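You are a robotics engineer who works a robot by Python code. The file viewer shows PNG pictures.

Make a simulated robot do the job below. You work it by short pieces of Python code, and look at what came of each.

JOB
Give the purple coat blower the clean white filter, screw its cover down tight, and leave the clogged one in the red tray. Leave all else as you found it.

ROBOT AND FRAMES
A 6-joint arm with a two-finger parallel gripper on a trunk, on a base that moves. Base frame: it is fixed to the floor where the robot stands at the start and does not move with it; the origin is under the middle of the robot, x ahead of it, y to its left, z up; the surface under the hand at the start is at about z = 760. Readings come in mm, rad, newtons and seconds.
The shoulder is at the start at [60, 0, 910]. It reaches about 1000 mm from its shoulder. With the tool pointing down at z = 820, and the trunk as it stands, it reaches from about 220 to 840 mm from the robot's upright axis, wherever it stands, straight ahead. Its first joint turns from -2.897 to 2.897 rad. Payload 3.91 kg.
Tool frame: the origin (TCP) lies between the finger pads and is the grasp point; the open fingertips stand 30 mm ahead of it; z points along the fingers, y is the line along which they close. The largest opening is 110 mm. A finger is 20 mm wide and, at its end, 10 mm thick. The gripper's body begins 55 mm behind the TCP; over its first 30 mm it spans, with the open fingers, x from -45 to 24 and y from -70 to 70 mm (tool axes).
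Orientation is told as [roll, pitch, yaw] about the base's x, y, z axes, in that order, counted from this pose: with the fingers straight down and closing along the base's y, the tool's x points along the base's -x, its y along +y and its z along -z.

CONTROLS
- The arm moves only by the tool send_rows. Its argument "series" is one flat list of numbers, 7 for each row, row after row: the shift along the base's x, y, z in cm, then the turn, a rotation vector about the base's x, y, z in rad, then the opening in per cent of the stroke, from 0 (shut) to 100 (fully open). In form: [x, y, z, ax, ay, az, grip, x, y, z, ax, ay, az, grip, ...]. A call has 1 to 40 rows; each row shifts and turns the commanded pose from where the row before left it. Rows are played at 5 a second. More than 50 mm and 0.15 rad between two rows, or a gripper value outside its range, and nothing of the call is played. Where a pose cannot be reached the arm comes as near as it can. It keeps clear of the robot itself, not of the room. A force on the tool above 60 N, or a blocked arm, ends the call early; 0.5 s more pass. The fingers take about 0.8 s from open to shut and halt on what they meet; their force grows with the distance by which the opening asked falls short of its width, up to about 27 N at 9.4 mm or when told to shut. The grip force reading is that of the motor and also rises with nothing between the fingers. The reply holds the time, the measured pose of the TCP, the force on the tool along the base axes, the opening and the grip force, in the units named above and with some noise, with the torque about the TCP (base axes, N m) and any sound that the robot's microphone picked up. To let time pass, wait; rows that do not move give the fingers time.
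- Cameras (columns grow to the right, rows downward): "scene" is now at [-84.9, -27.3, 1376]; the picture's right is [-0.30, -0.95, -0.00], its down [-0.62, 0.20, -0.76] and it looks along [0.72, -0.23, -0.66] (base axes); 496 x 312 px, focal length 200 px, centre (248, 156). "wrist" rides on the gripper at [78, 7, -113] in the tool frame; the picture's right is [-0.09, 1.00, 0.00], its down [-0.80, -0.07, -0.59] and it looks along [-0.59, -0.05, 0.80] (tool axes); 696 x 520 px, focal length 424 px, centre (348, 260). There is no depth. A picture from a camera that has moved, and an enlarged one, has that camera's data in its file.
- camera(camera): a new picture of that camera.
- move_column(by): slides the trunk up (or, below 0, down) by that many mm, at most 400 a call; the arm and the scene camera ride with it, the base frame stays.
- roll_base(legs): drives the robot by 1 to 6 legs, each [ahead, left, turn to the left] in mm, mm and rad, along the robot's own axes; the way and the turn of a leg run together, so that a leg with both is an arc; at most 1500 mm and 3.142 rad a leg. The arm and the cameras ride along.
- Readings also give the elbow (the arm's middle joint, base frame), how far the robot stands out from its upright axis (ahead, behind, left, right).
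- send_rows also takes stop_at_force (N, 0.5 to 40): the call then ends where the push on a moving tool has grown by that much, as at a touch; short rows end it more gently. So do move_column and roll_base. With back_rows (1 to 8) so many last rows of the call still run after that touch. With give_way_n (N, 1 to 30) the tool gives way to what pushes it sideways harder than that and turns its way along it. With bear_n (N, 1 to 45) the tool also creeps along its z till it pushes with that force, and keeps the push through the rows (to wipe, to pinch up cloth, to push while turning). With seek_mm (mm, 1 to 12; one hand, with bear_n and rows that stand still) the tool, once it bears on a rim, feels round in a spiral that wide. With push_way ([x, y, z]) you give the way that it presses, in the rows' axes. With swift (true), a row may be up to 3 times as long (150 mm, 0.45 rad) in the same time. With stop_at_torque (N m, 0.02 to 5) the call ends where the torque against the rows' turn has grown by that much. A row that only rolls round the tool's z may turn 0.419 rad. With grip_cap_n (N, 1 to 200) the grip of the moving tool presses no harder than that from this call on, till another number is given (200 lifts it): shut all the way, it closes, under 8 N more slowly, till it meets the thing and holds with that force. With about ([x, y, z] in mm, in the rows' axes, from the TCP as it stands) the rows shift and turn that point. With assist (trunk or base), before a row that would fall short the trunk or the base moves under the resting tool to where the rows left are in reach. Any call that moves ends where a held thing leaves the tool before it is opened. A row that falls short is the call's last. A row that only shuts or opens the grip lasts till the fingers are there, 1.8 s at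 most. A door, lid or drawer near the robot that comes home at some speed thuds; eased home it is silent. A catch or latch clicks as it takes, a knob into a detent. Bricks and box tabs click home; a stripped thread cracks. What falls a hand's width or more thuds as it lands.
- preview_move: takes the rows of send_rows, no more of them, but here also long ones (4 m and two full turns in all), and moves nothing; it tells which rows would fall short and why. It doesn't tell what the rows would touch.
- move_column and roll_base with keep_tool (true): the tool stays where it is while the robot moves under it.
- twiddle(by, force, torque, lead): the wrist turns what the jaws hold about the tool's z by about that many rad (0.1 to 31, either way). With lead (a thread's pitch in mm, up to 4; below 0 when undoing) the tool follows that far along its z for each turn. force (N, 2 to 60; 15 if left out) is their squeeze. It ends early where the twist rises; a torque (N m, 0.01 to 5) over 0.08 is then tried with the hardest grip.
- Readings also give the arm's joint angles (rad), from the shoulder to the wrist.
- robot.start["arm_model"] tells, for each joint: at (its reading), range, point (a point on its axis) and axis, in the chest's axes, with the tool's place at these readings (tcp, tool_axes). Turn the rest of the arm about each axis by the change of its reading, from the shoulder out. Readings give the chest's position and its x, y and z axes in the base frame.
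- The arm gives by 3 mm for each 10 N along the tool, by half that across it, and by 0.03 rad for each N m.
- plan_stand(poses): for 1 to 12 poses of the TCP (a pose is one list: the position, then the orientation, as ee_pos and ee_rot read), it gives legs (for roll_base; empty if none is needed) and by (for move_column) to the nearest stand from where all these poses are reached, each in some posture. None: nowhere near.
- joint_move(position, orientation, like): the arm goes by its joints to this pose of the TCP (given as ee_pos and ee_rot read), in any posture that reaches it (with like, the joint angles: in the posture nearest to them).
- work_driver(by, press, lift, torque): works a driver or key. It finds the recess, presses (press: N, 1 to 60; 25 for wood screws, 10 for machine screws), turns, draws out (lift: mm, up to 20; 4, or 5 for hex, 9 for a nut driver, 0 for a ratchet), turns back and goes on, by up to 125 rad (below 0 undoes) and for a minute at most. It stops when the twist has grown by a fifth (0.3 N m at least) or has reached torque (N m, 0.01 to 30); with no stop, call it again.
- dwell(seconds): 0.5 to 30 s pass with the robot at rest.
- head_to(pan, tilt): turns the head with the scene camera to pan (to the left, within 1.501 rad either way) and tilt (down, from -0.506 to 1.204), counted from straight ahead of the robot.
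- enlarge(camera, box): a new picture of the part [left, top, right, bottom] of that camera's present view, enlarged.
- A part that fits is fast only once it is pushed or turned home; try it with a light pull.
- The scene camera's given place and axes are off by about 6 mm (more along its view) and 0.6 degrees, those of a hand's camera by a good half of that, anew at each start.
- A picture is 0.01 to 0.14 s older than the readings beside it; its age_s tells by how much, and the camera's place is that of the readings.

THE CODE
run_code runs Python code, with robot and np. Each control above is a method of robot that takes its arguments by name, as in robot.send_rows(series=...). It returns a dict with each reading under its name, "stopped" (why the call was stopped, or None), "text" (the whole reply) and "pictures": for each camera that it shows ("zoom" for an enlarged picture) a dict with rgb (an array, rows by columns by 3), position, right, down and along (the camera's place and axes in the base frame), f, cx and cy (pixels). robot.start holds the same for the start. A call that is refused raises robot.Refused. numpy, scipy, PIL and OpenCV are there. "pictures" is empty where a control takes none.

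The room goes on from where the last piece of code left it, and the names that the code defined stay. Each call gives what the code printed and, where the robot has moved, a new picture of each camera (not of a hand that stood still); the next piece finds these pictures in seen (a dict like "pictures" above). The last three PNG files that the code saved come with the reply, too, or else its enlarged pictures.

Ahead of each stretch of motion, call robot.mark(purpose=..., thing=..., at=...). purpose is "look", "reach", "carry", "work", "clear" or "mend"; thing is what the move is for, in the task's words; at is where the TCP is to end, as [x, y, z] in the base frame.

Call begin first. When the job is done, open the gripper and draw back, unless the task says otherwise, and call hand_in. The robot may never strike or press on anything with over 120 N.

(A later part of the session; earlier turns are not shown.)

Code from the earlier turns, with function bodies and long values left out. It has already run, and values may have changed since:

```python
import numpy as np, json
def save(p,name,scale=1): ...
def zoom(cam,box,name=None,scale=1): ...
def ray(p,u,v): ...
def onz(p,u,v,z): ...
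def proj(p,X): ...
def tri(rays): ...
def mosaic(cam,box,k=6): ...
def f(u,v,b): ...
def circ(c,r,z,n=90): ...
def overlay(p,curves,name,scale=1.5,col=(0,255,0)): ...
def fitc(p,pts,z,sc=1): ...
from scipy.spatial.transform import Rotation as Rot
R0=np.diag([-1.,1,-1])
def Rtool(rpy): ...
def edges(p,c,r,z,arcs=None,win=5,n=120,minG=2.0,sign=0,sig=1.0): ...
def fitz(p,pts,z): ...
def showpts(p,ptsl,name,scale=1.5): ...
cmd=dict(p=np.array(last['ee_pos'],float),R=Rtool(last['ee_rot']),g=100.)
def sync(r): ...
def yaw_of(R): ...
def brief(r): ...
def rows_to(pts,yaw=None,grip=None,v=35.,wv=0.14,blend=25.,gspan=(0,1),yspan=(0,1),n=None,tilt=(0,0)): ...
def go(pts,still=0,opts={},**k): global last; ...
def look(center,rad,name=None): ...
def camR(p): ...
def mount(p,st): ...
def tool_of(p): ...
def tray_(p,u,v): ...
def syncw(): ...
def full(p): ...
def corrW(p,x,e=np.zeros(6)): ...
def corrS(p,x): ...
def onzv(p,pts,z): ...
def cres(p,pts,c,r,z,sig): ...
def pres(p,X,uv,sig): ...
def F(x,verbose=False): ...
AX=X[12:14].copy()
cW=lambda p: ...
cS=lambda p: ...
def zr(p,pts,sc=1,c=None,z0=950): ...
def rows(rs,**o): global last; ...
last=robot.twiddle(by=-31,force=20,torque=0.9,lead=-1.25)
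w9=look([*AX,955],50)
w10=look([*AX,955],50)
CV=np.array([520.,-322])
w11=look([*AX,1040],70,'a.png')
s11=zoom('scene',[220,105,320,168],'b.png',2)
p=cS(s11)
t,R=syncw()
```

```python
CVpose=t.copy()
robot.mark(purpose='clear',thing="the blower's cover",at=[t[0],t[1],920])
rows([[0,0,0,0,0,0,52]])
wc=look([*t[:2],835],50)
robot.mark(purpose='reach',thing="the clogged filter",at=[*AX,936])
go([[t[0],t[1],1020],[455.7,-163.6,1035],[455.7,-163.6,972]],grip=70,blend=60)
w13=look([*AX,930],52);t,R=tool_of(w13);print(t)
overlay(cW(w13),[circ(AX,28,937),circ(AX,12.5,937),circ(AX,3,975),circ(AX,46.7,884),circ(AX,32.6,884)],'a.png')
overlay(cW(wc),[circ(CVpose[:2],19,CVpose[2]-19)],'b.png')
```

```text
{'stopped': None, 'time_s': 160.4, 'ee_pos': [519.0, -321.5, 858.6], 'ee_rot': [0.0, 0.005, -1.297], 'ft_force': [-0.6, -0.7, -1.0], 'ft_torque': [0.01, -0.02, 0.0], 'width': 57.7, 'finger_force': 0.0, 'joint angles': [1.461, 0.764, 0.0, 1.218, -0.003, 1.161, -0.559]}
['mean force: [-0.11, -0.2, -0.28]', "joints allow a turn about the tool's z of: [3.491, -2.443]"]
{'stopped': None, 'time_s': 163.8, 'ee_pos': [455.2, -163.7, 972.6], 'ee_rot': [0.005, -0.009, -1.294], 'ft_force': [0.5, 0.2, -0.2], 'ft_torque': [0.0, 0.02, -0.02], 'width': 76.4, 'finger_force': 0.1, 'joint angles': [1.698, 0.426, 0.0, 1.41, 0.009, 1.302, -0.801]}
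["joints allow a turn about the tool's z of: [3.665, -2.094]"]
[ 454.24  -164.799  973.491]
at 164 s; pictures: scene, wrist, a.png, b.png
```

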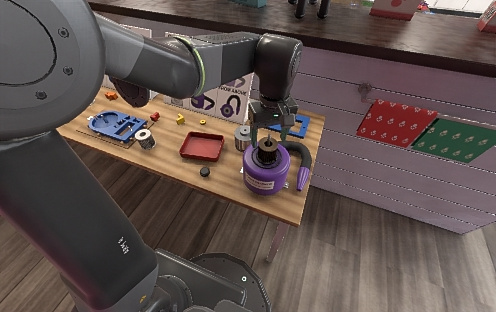

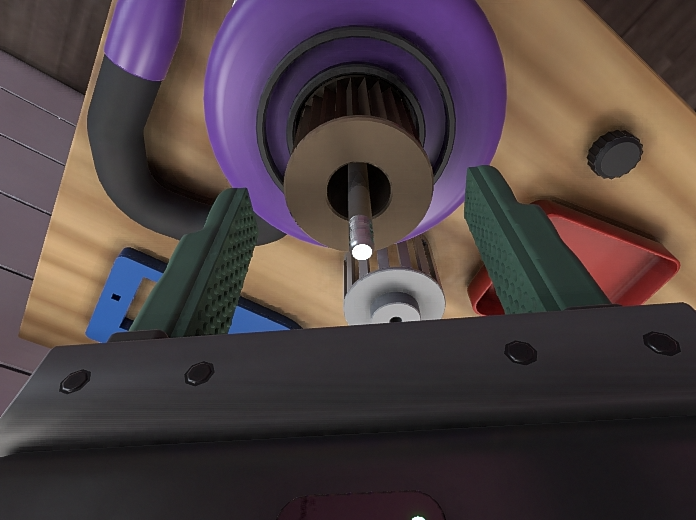

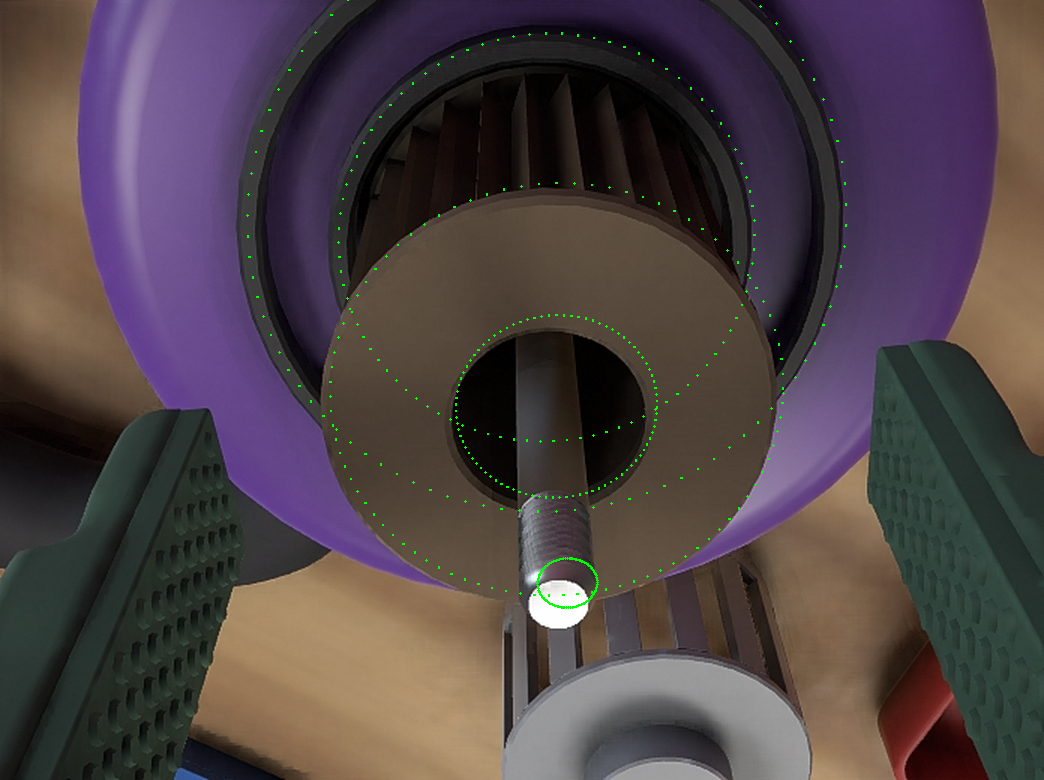

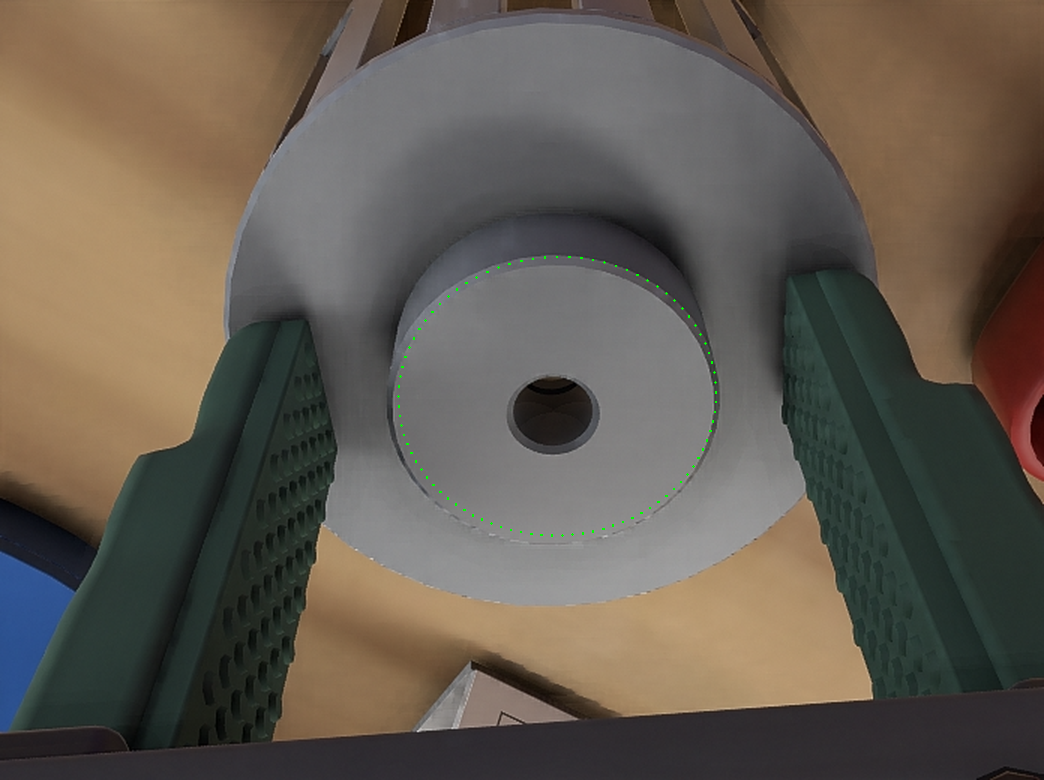

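```python
go([[456.2,-163.5,937]],grip=62,v=16)
rows([[0,0,0,0,0,0,35]]*3,grip_cap_n=15)
w14=look([*AX,930],52);t,R=tool_of(w14);print(t,Rot.from_matrix(R@R0.T).as_euler('xyz'))
overlay(cW(w14),[circ(t[:2],27.5,937),circ(t[:2],12.5,937),circ(t[:2],3,975)],'a.png')
OFpick=t.copy()
if 48<last['width']<58:
    robot.mark(purpose='carry',thing="the clogged filter",at=[687,-311,820])
    c=cmd['p'].copy()
    go([[c[0],c[1],1055]],v=22)
    w15=look([*AX,1020],70,'b.png');print(tool_of(w15)[0])
    s15=zoom('scene',[220,105,320,168],'c.png',2)
```

```text
{'stopped': None, 'time_s': 164.9, 'ee_pos': [455.4, -164.6, 937.3], 'ee_rot': [0.003, -0.006, -1.292], 'ft_force': [0.8, -0.8, -0.4], 'ft_torque': [-0.01, -0.02, -0.03], 'width': 68.3, 'finger_force': 0.1, 'joint angles': [1.698, 0.461, 0.0, 1.47, 0.005, 1.206, -0.799]}
["joints allow a turn about the tool's z of: [3.665, -2.094]"]
{'stopped': None, 'time_s': 166.6, 'ee_pos': [455.3, -164.2, 937.2], 'ee_rot': [0.005, -0.005, -1.293], 'ft_force': [0.7, -0.1, -0.7], 'ft_torque': [-0.01, 0.01, 0.0], 'width': 55.4, 'finger_force': 13.4, 'joint angles': [1.7, 0.463, 0.0, 1.468, 0.009, 1.211, -0.803]}
['mean force: [-0.01, -0.11, -0.21]', "joints allow a turn about the tool's z of: [3.665, -2.094]"]
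[ 454.595 -162.954  936.407] [ 0.005 -0.004 -1.294]
{'stopped': None, 'time_s': 168.5, 'ee_pos': [456.0, -164.1, 1056.4], 'ee_rot': [0.005, -0.005, -1.293], 'ft_force': [-1.3, -0.4, -0.6], 'ft_torque': [0.0, -0.02, -0.04], 'width': 55.4, 'finger_force': 13.8, 'joint angles': [1.696, 0.37, 0.0, 1.248, 0.007, 1.522, -0.798]}
["joints allow a turn about the tool's z of: [3.665, -2.094]"]
[ 456.35  -163.202 1055.233]
at 169 s; pictures: scene, wrist, a.png, b.png, c.png
```

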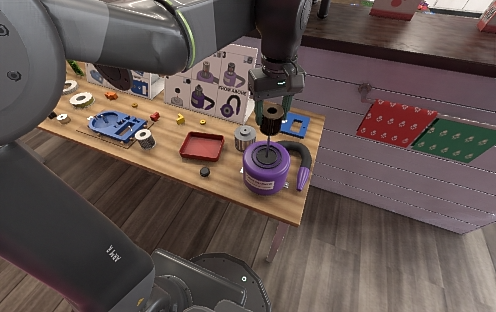

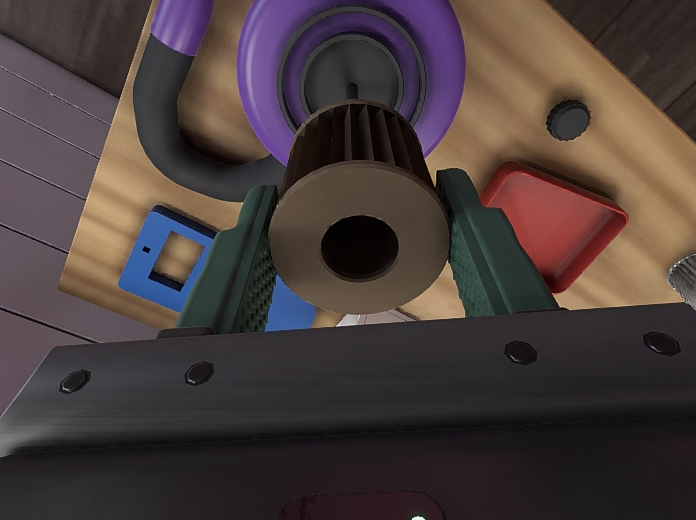

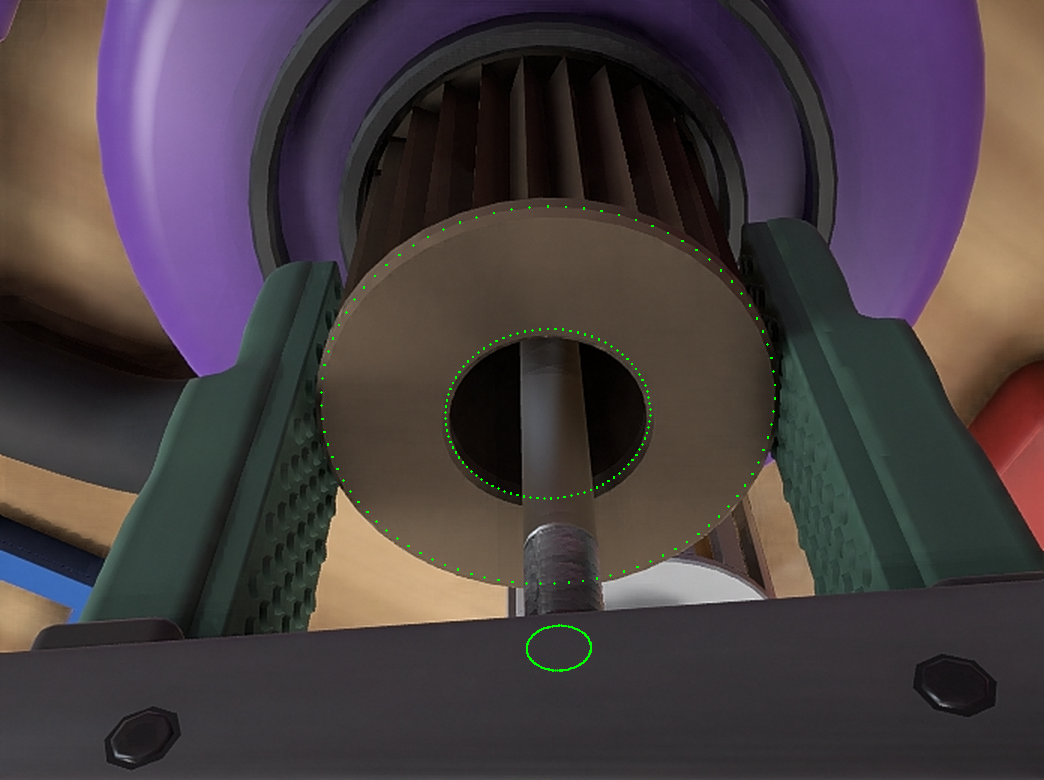

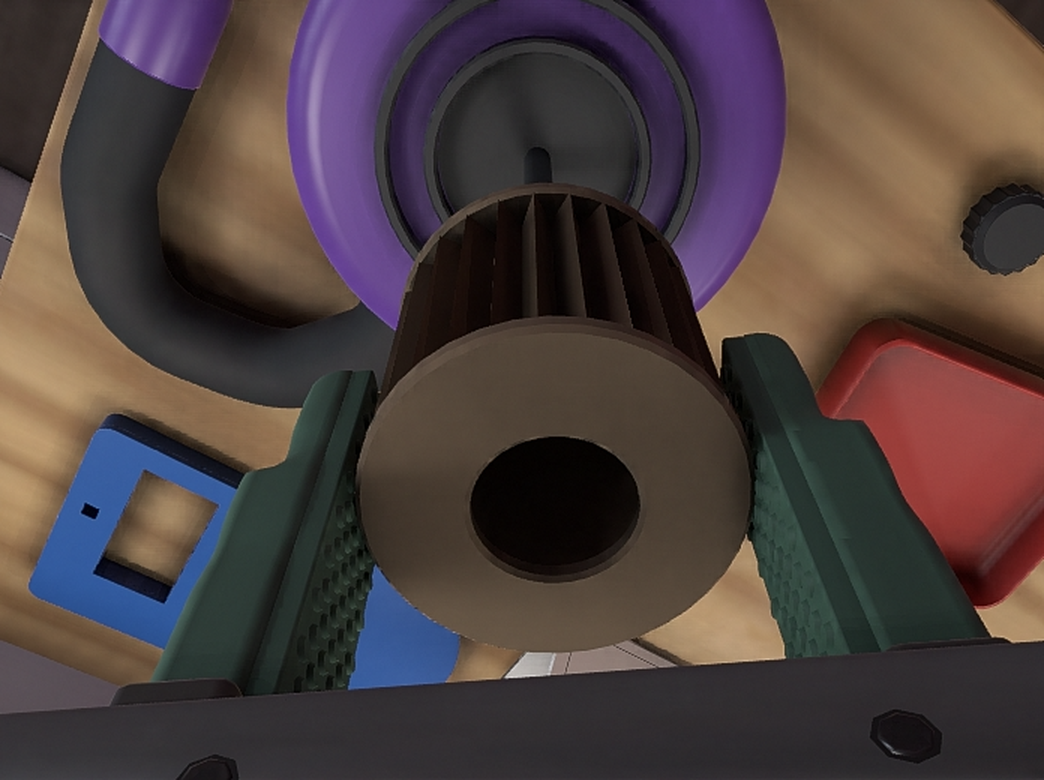

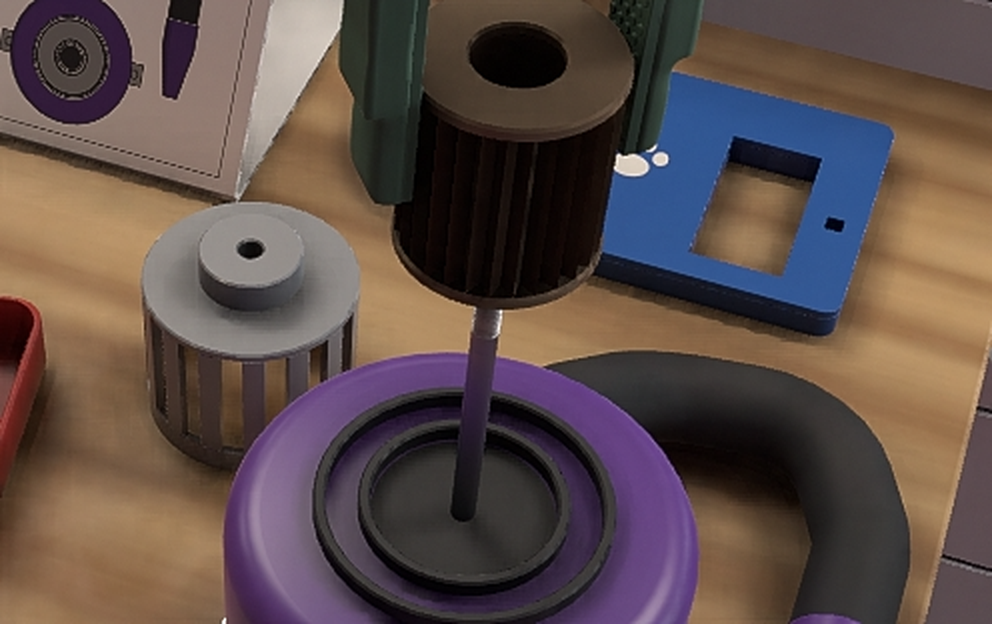

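```python
p=cS(s15);t=tool_of(w15)[0]
print('filter bottom rel',zr(p,[(393,237),(495,308),(603,245),(430,285),(565,288)],2,c=t[:2],z0=990),t[2])
TR=np.array([687.,-311])
go([[600,-250,1050],[*TR,950],[*TR,836]],blend=70)
rows([[0,0,-.4,0,0,0,35]]*2+[[0,0,-.2,0,0,0,35]]*8,stop_at_force=3)
t,R=syncw();print(t,Rot.from_matrix(R@R0.T).as_euler('xyz'))
s16=zoom('scene',[165,115,245,165],'a.png',2)
```

```text
filter bottom rel (array([998.5,  27.8]), np.float64(0.96)) 1055.2333303321936
{'stopped': None, 'time_s': 172.3, 'ee_pos': [688.2, -312.1, 837.9], 'ee_rot': [0.005, -0.005, -1.293], 'ft_force': [-1.2, 0.0, 0.1], 'ft_torque': [-0.03, -0.01, 0.0], 'width': 55.4, 'finger_force': 13.8, 'joint angles': [1.161, 0.695, 0.0, 1.419, 0.007, 1.025, -0.265]}
["joints allow a turn about the tool's z of: [3.142, -2.618]"]
{'stopped': "stopped in row 8: the force on the tool changed by as much as was asked; the commanded pose now lies on the row's line, as far along as the tool got", 'time_s': 174.3, 'ee_pos': [687.1, -312.7, 822.4], 'ee_rot': [0.005, -0.003, -1.293], 'ft_force': [0.7, -0.6, 1.0], 'ft_torque': [0.02, 0.0, 0.0], 'width': 55.4, 'finger_force': 13.6, 'joint angles': [1.164, 0.719, 0.0, 1.431, 0.007, 0.988, -0.267]}
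["joints allow a turn about the tool's z of: [3.142, -2.618]", "stopped in row 8: the force on the tool changed by as much as was asked; the commanded pose now lies on the row's line, as far along as the tool got"]
[ 687.173 -311.506  820.925] [ 0.004 -0.005 -1.294]
at 174 s; pictures: scene, wrist, a.png
```

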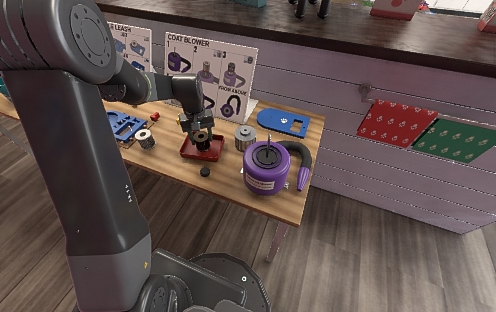

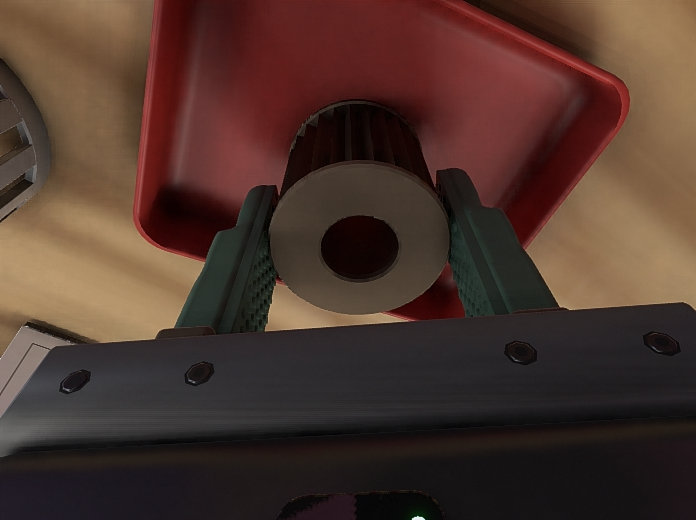

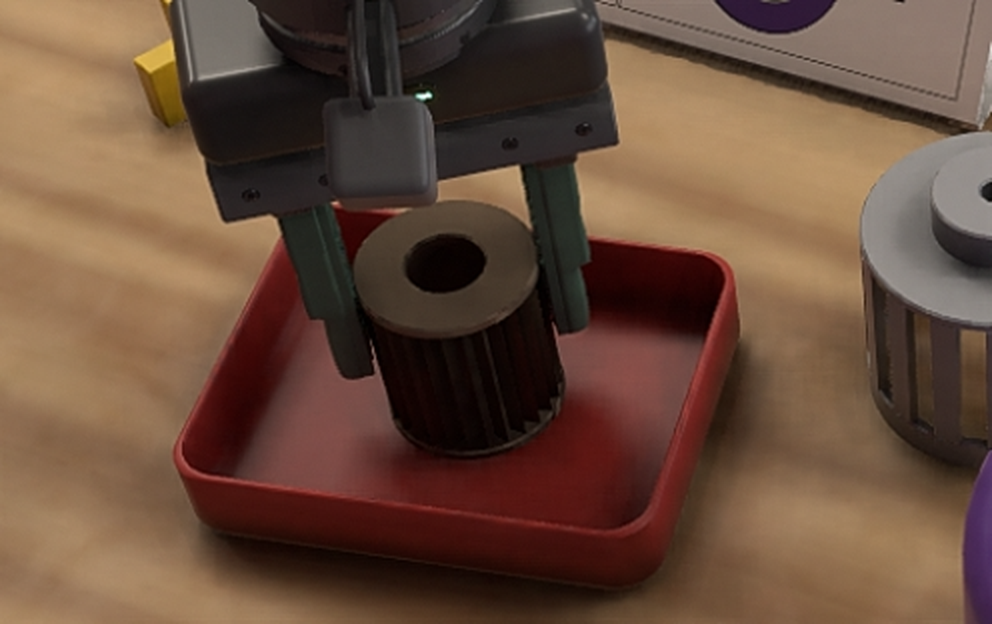

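```python
robot.mark(purpose='clear',thing="the clogged filter",at=[t[0],t[1],880])
rows([[0,0,0,0,0,0,70]],grip_cap_n=200)
NF=np.array([909.5,-331.5])
robot.mark(purpose='reach',thing="the clean white filter",at=[*NF,817])
go([[t[0],t[1],900],[*NF,905],[*NF,858]],grip=72,blend=40)
w17=look([*NF,815],52);t,R=tool_of(w17);print(t)
overlay(cW(w17),[circ(NF,27.5,817),circ(NF,12.5,817),circ(NF,27.5,760)],'a.png')
```

```text
{'stopped': None, 'time_s': 175.2, 'ee_pos': [686.9, -312.6, 822.9], 'ee_rot': [0.005, -0.003, -1.293], 'ft_force': [0.5, 0.2, 1.0], 'ft_torque': [0.01, -0.05, -0.01], 'width': 77.2, 'finger_force': 0.1, 'joint angles': [1.164, 0.717, 0.0, 1.431, 0.007, 0.99, -0.269]}
['mean force: [-0.23, 0.3, -0.53]', "joints allow a turn about the tool's z of: [3.142, -2.618]"]
{'stopped': None, 'time_s': 178.8, 'ee_pos': [908.6, -331.0, 858.8], 'ee_rot': [0.002, -0.001, -1.295], 'ft_force': [-0.7, 0.6, -0.4], 'ft_torque': [-0.01, 0.0, -0.01], 'width': 78.3, 'finger_force': 0.0, 'joint angles': [0.766, 0.744, 0.0, 1.26, 0.0, 1.136, 0.134]}
["joints allow a turn about the tool's z of: [2.793, -3.142]"]
[ 907.813 -331.818  857.536]
at 179 s; pictures: scene, wrist, a.png
```

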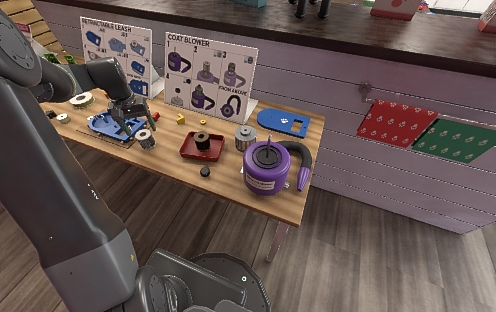

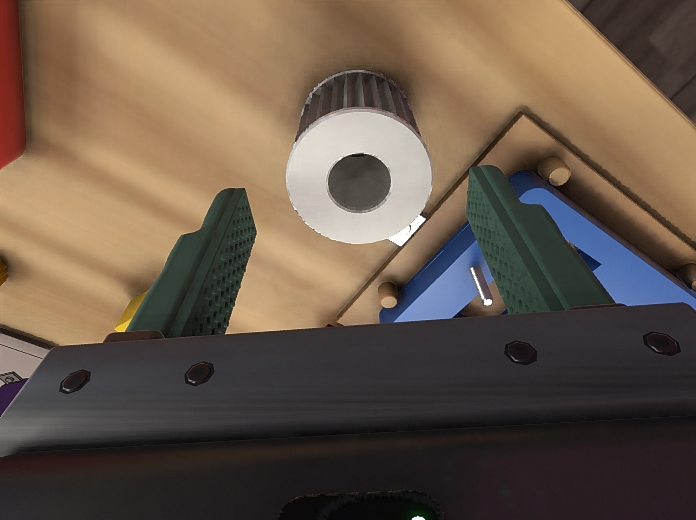

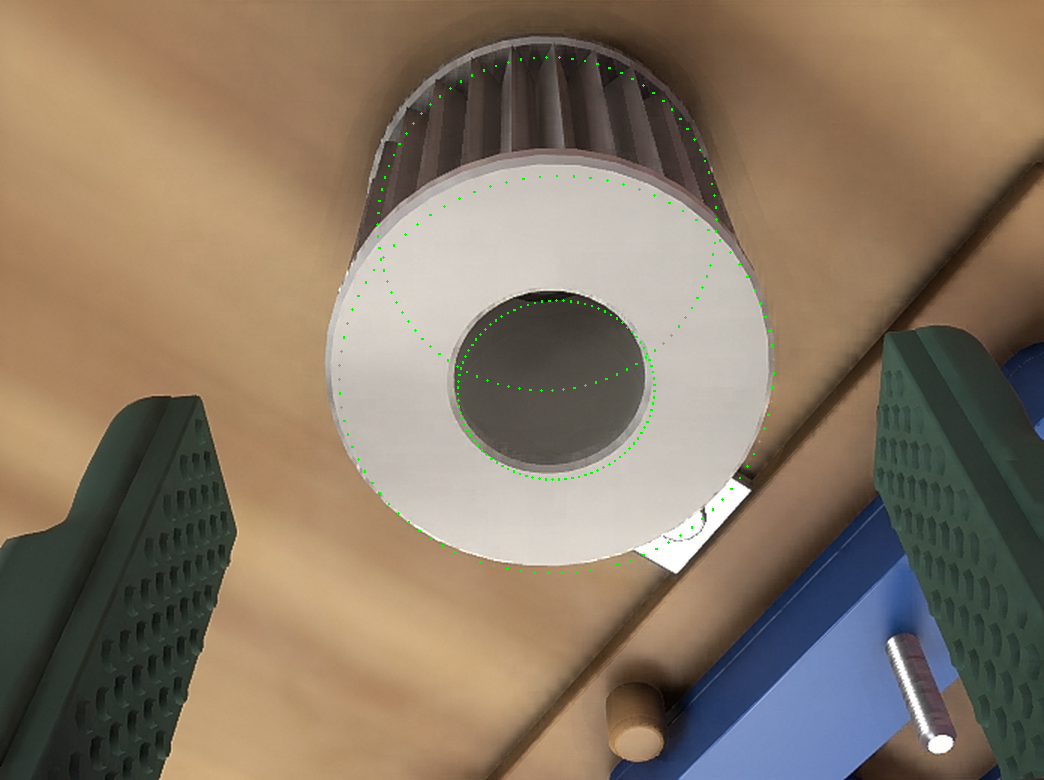

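```python
p=cW(w17)
for z in (816,818,820):
    e=edges(p,(908.5,-330),27.2,818,win=5,arcs=[(60,130),(20,40)]);e2=edges(p,(908.5,-330),27,818,win=4,arcs=[(200,340)],sign=-1)
    print(z,fitc(p,[(448,380),(552,288),(653,380),(552,474)],z,1.5),fitc(p,[(333,362),(550,164),(770,355),(550,566)],z,1.5))
print('bottom',[fitc(p,[(385,135),(545,36),(700,128),(450,62),(640,64)],z,1.5) for z in (759,761)])
for pp in (w13,):
    q=cW(pp)
    for z in (936,938,940): print('old',z,fitc(q,[(445,418),(548,327),(651,418),(520,511)],z,1.5),fitc(q,[(323,405),(548,204),(775,405),(500,598)],z,1.5))
q=cW(w14)
for z in (936,938,940): print('old14',z,fitc(q,[(444,420),(548,336),(652,420),(520,504)],z,1.5),fitc(q,[(322,400),(548,217),(775,400),(500,584)],z,1.5))
print(tool_of(w13)[0],tool_of(w14)[0],cmd['p'])
```

```text
816 (array([ 908.66, -330.9 ,   13.  ]), np.float64(0.05)) (array([ 908.75, -330.84,   27.75]), np.float64(0.03))
818 (array([ 908.43, -329.95,   12.83]), np.float64(0.05)) (array([ 908.51, -329.89,   27.38]), np.float64(0.03))
820 (array([ 908.2 , -329.01,   12.66]), np.float64(0.05)) (array([ 908.28, -328.95,   27.01]), np.float64(0.03))
bottom [(array([ 908.52, -330.  ,   28.66]), np.float64(0.12)), (array([ 908.35, -329.32,   28.38]), np.float64(0.12))]
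old 936 (array([ 454.99, -165.79,   13.03]), np.float64(0.06)) (array([ 455.1 , -165.49,   27.96]), np.float64(0.4))
old 938 (array([ 454.75, -164.78,   12.85]), np.float64(0.06)) (array([ 454.86, -164.48,   27.58]), np.float64(0.39))
old 940 (array([ 454.5 , -163.77,   12.67]), np.float64(0.06)) (array([ 454.61, -163.48,   27.19]), np.float64(0.39))
old14 936 (array([ 455.  , -164.75,   12.86]), np.float64(0.01)) (array([ 455.01, -164.54,   27.67]), np.float64(0.18))
old14 938 (array([ 454.67, -163.4 ,   12.62]), np.float64(0.01)) (array([ 454.68, -163.19,   27.16]), np.float64(0.17))
old14 940 (array([ 454.35, -162.04,   12.38]), np.float64(0.01)) (array([ 454.36, -161.84,   26.66]), np.float64(0.17))
[ 454.24  -164.799  973.491] [ 454.595 -162.954  936.407] [ 909.5 -331.5  858. ]
at 179 s; pictures: none, as the robot has not moved
```

```python
go([cmd['p']+[0.4,1.6,-40.5]],grip=62,v=16)
rows([[0,0,0,0,0,0,35]]*3,grip_cap_n=15)
w18=look([*NF,810],52);t,R=tool_of(w18);print(t,Rot.from_matrix(R@R0.T).as_euler('xyz'))
overlay(cW(w18),[circ(t[:2],27.3,818.5),circ(t[:2],12.7,818.5),circ(t[:2],28,760)],'a.png')
NFpick=t.copy()
if 48<last['width']<58:
    robot.mark(purpose='carry',thing="the clean white filter",at=[*AX,936])
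    c=cmd['p'].copy()
    go([[c[0],c[1],930],[640,-230,1060],[455.7,-163.5,1065],[455.7,-163.5,1042]],blend=70)
    w19=look([*AX,1000],70,'b.png');t,R=tool_of(w19);print(t,Rot.from_matrix(R@R0.T).as_euler('xyz'))
    s19=zoom('scene',[230,115,310,165],'c.png',2)
```

```text
{'stopped': None, 'time_s': 179.9, 'ee_pos': [910.1, -331.3, 817.1], 'ee_rot': [-0.004, -0.001, -1.294], 'ft_force': [0.8, -0.2, 0.1], 'ft_torque': [0.0, -0.01, 0.01], 'width': 68.1, 'finger_force': 0.0, 'joint angles': [0.763, 0.798, 0.0, 1.297, -0.005, 1.047, 0.14]}
["joints allow a turn about the tool's z of: [2.793, -3.142]"]
{'stopped': None, 'time_s': 181.4, 'ee_pos': [910.4, -331.1, 817.5], 'ee_rot': [-0.007, -0.005, -1.293], 'ft_force': [0.3, 0.5, 0.6], 'ft_torque': [0.03, 0.0, 0.03], 'width': 55.5, 'finger_force': 13.4, 'joint angles': [0.761, 0.796, 0.0, 1.299, -0.009, 1.044, 0.143]}
['mean force: [0.23, 0.01, 0.04]', "joints allow a turn about the tool's z of: [2.793, -3.142]"]
[ 909.871 -329.806  816.926] [-0.007 -0.002 -1.294]
{'stopped': None, 'time_s': 187.1, 'ee_pos': [456.3, -163.6, 1042.7], 'ee_rot': [-0.005, -0.004, -1.294], 'ft_force': [-0.1, -0.4, 0.8], 'ft_torque': [-0.03, -0.01, 0.01], 'width': 55.5, 'finger_force': 13.8, 'joint angles': [1.695, 0.372, 0.0, 1.285, -0.002, 1.478, -0.794]}
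["joints allow a turn about the tool's z of: [3.665, -2.094]"]
[ 455.471 -163.893 1042.067] [-0.006 -0.004 -1.295]
at 187 s; pictures: scene, wrist, a.png, b.png, c.png
```

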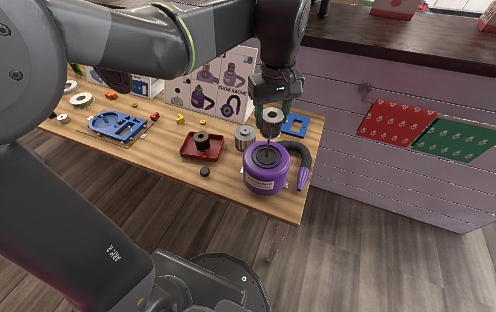

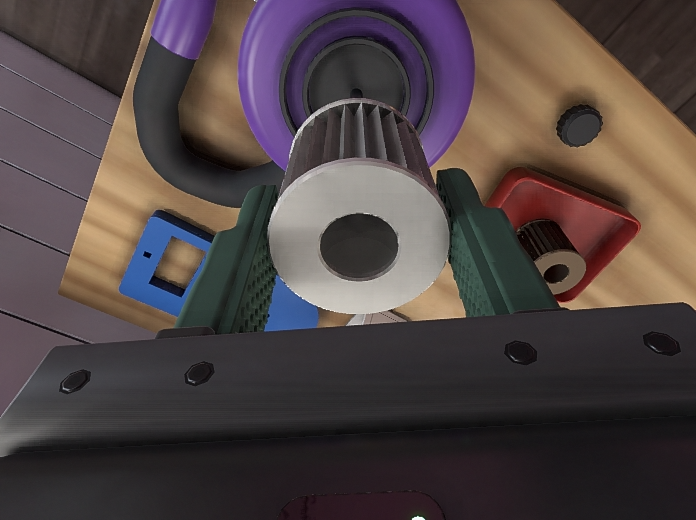

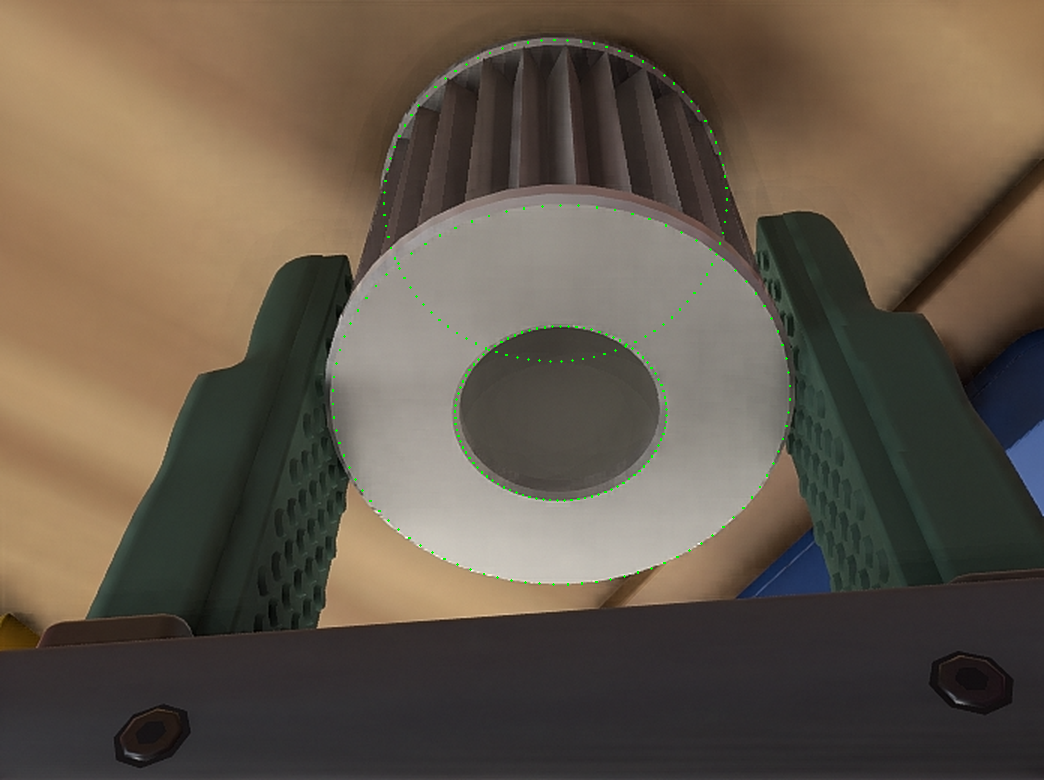

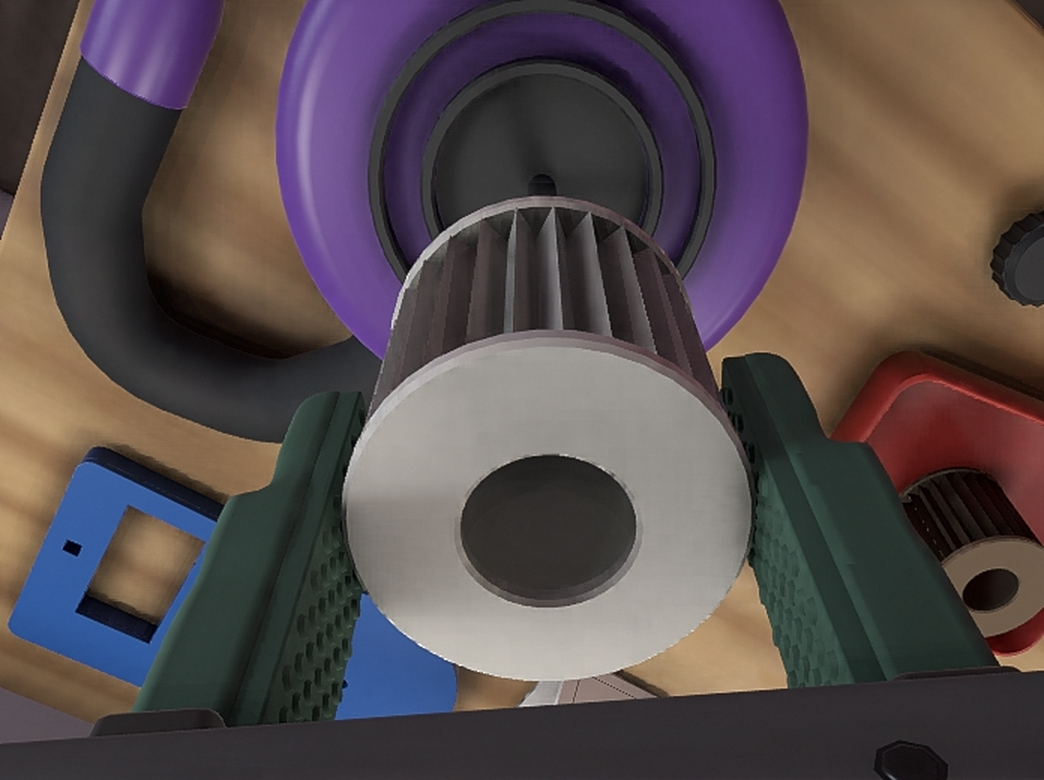

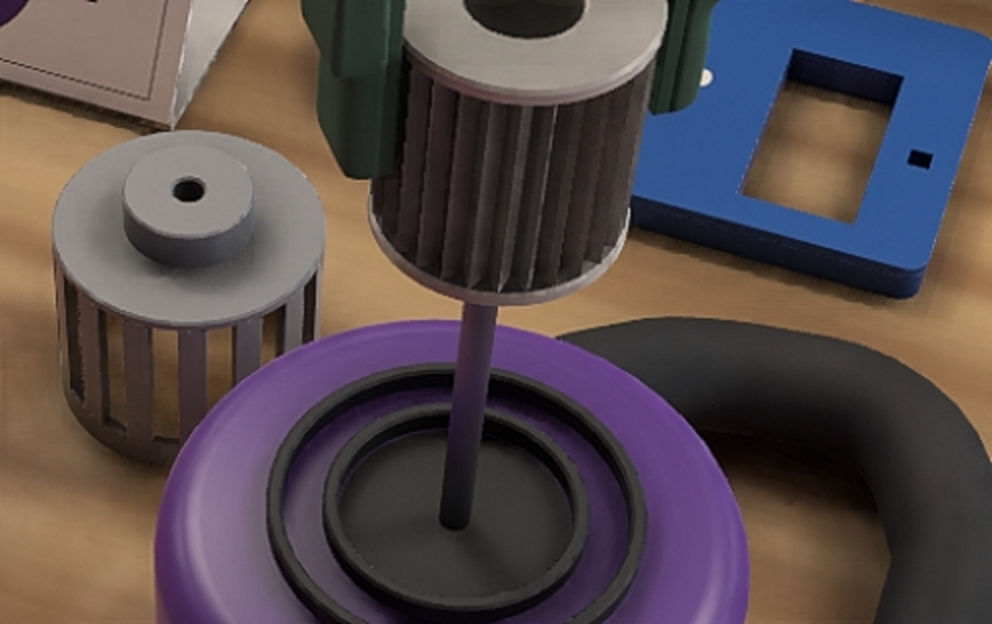

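```python
go([[455.6,-163.4,946]],v=20,opts=dict())
w20=look([*AX,900],52);t,R=tool_of(w20);print(t,Rot.from_matrix(R@R0.T).as_euler('xyz'))
fb=t+R@[0,0,57.3]
print(fb)
overlay(cW(w20),[circ(fb[:2],28.2,fb[2]),circ(AX,32.6,884),circ(AX,46.7,884)],'a.png')
s20=zoom('scene',[243,140,293,172],'b.png',2)
```

```text
{'stopped': None, 'time_s': 189.0, 'ee_pos': [455.4, -164.1, 945.5], 'ee_rot': [-0.006, -0.006, -1.295], 'ft_force': [0.3, -0.5, -0.6], 'ft_torque': [0.03, 0.03, 0.01], 'width': 55.5, 'finger_force': 13.2, 'joint angles': [1.695, 0.45, 0.0, 1.461, -0.002, 1.222, -0.794]}
["joints allow a turn about the tool's z of: [3.665, -2.094]"]
[ 454.969 -162.588  945.251] [-0.007 -0.004 -1.295]
[ 454.636 -162.91   887.953]
at 189 s; pictures: scene, wrist, a.png, b.png
```

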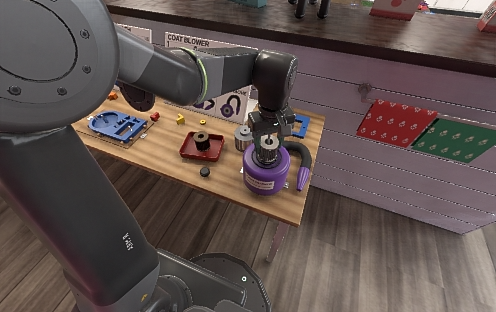

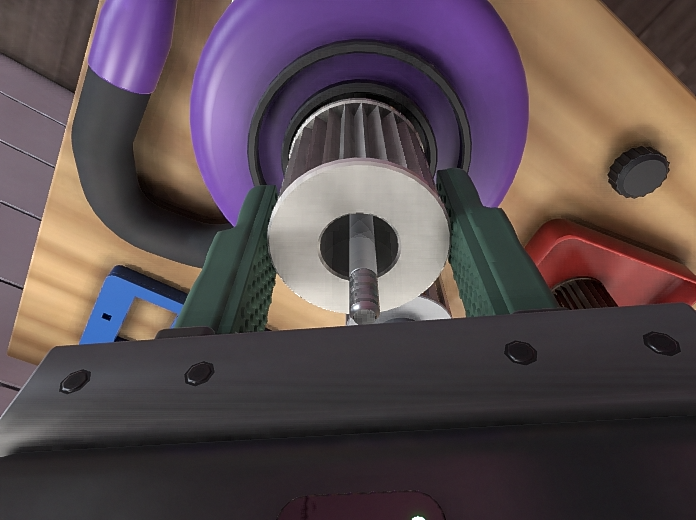

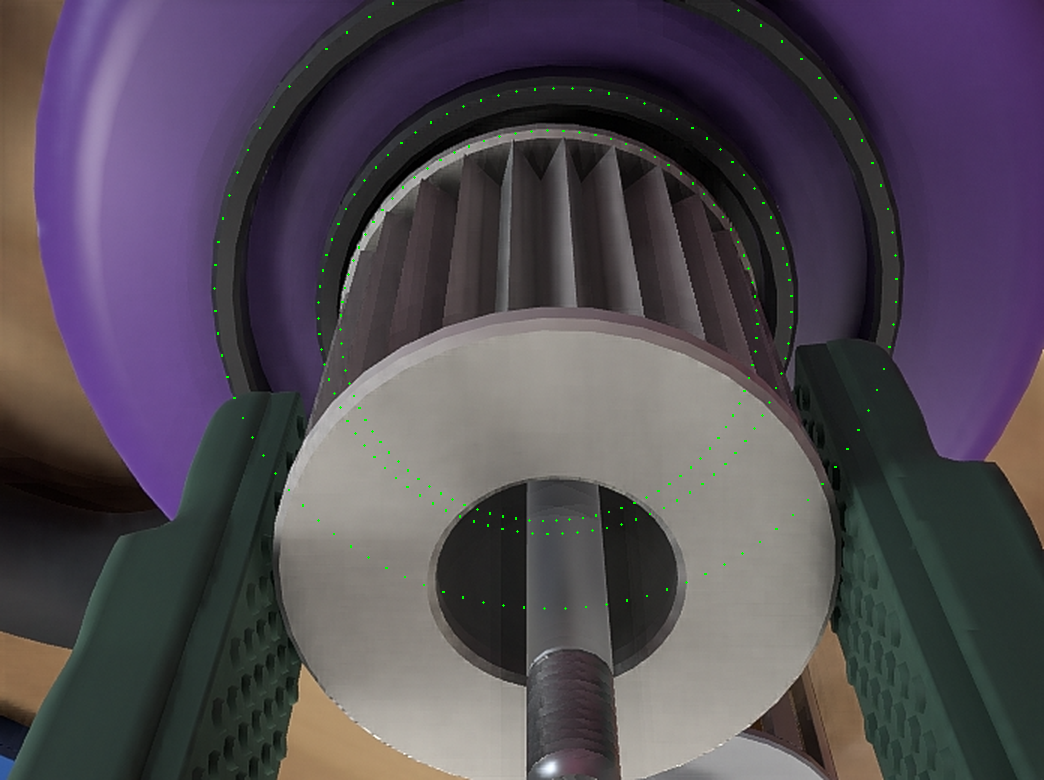

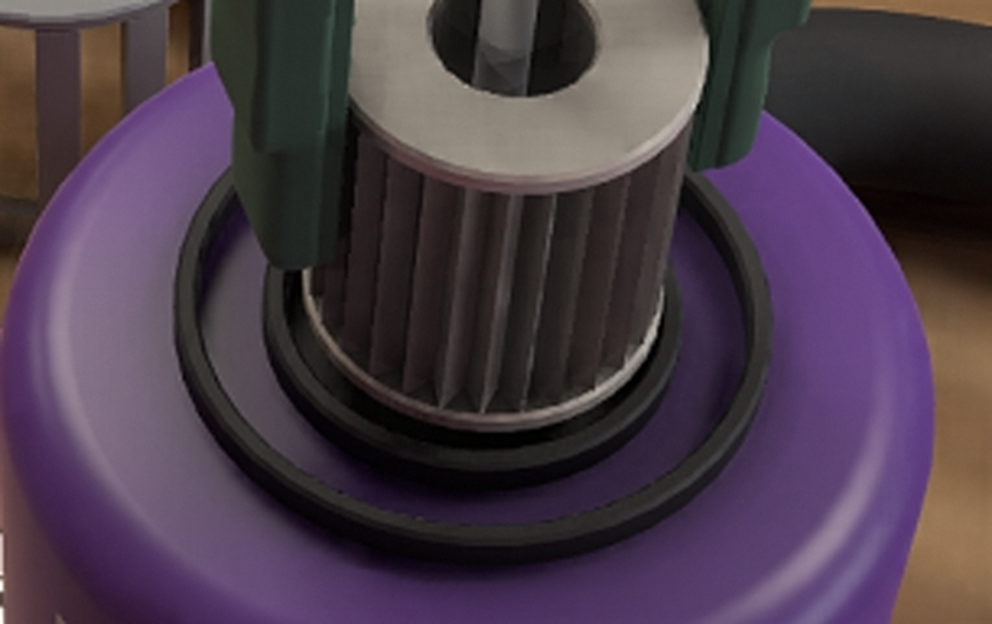

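```python
rows([[.1,.03,-.1,0,0,0,35]]+[[0,0,-.2,0,0,0,35]]*7,stop_at_force=4)
w21=look([*AX,900],52);t,R=tool_of(w21);print(t,Rot.from_matrix(R@R0.T).as_euler('xyz'))
fb=t+R@[0,0,57.3]
print(fb)
save(w21,'a.png',1.5)
s21=zoom('scene',[243,140,293,172],'b.png',2)
```

```text
{'stopped': "stopped in row 8: the force on the tool changed by as much as was asked; the commanded pose now lies on the row's line, as far along as the tool got", 'time_s': 191.0, 'ee_pos': [457.2, -163.1, 938.5], 'ee_rot': [-0.006, -0.006, -1.295], 'ft_force': [-0.2, 0.2, -0.9], 'ft_torque': [0.0, 0.03, -0.03], 'width': 55.5, 'finger_force': 13.6, 'joint angles': [1.693, 0.457, 0.0, 1.477, -0.002, 1.199, -0.792]}
["joints allow a turn about the tool's z of: [3.665, -2.094]", "stopped in row 8: the force on the tool changed by as much as was asked; the commanded pose now lies on the row's line, as far along as the tool got"]
[ 456.644 -164.104  935.802] [-0.006 -0.003 -1.296]
[ 456.388 -164.375  878.504]
at 191 s; pictures: scene, wrist, a.png, b.png
```

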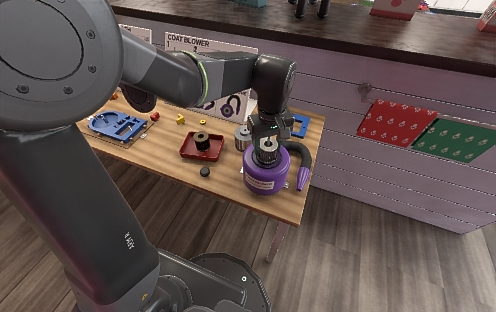

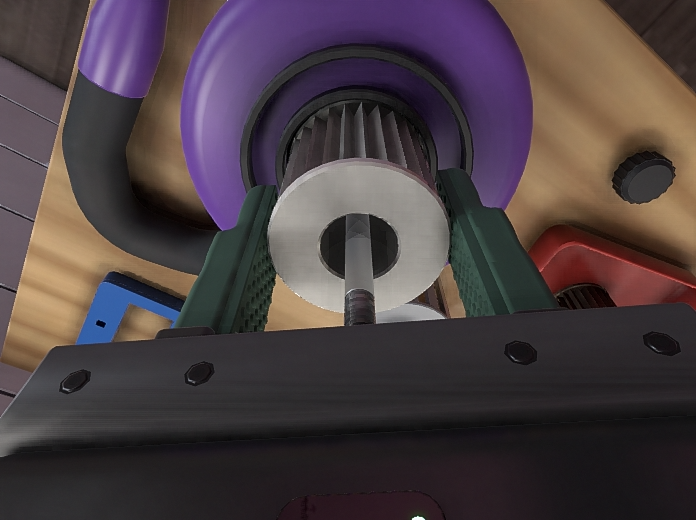

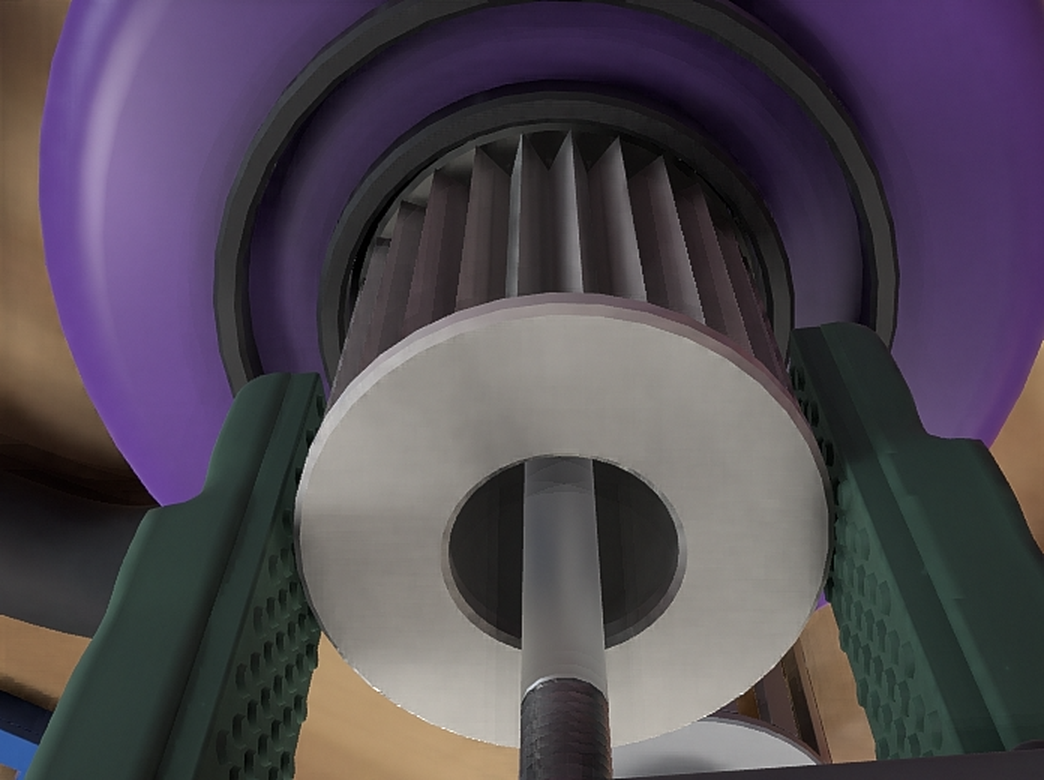

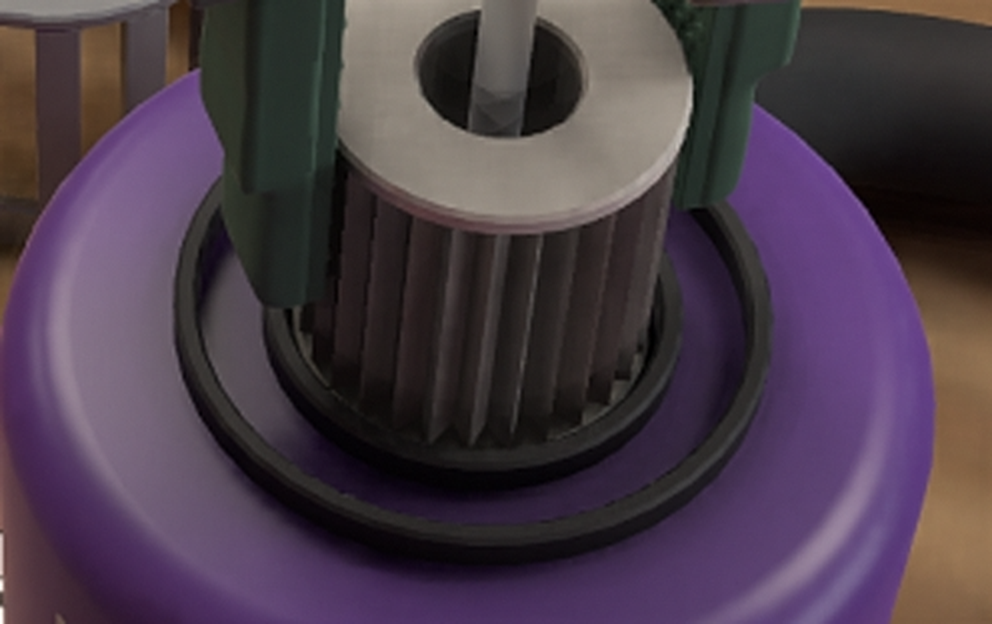

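```python
t,R=syncw()
robot.mark(purpose='clear',thing="the clean white filter",at=[t[0],t[1],1020])
rows([[0,0,0,0,0,0,68]],grip_cap_n=200)
robot.mark(purpose='reach',thing="the blower's cover",at=[*CVpose])
go([[t[0],t[1],1035],[*CVpose[:2],1020],[*CVpose[:2],882]],grip=54,gspan=(0.35,0.8),blend=45)
w22=look([*CVpose[:2],835],50);t,R=tool_of(w22);print(t,Rot.from_matrix(R@R0.T).as_euler('xyz'))
overlay(cW(w22),[circ(CVpose[:2],19,CVpose[2]-19),circ(CVpose[:2],5.3,CVpose[2]-19),circ(CVpose[:2],42,CVpose[2]-33.5)],'a.png')
s22=zoom('scene',[230,125,310,175],'b.png',2)
```

```text
{'stopped': None, 'time_s': 191.8, 'ee_pos': [455.5, -164.5, 936.6], 'ee_rot': [-0.004, -0.006, -1.295], 'ft_force': [-0.5, -0.4, 0.5], 'ft_torque': [0.01, 0.01, -0.02], 'width': 74.3, 'finger_force': 0.1, 'joint angles': [1.693, 0.459, 0.0, 1.475, 0.0, 1.199, -0.792]}
['mean force: [0.07, 0.58, 0.0]', "joints allow a turn about the tool's z of: [3.665, -2.094]"]
{'stopped': None, 'time_s': 195.1, 'ee_pos': [522.1, -321.0, 883.9], 'ee_rot': [0.004, 0.004, -1.297], 'ft_force': [0.0, 0.5, 0.1], 'ft_torque': [0.02, 0.02, 0.02], 'width': 59.0, 'finger_force': 0.0, 'joint angles': [1.461, 0.735, 0.0, 1.194, 0.0, 1.216, -0.559]}
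["joints allow a turn about the tool's z of: [3.491, -2.443]"]
[ 520.907 -320.939  882.674] [ 0.003  0.004 -1.295]
at 195 s; pictures: scene, wrist, a.png, b.png
```

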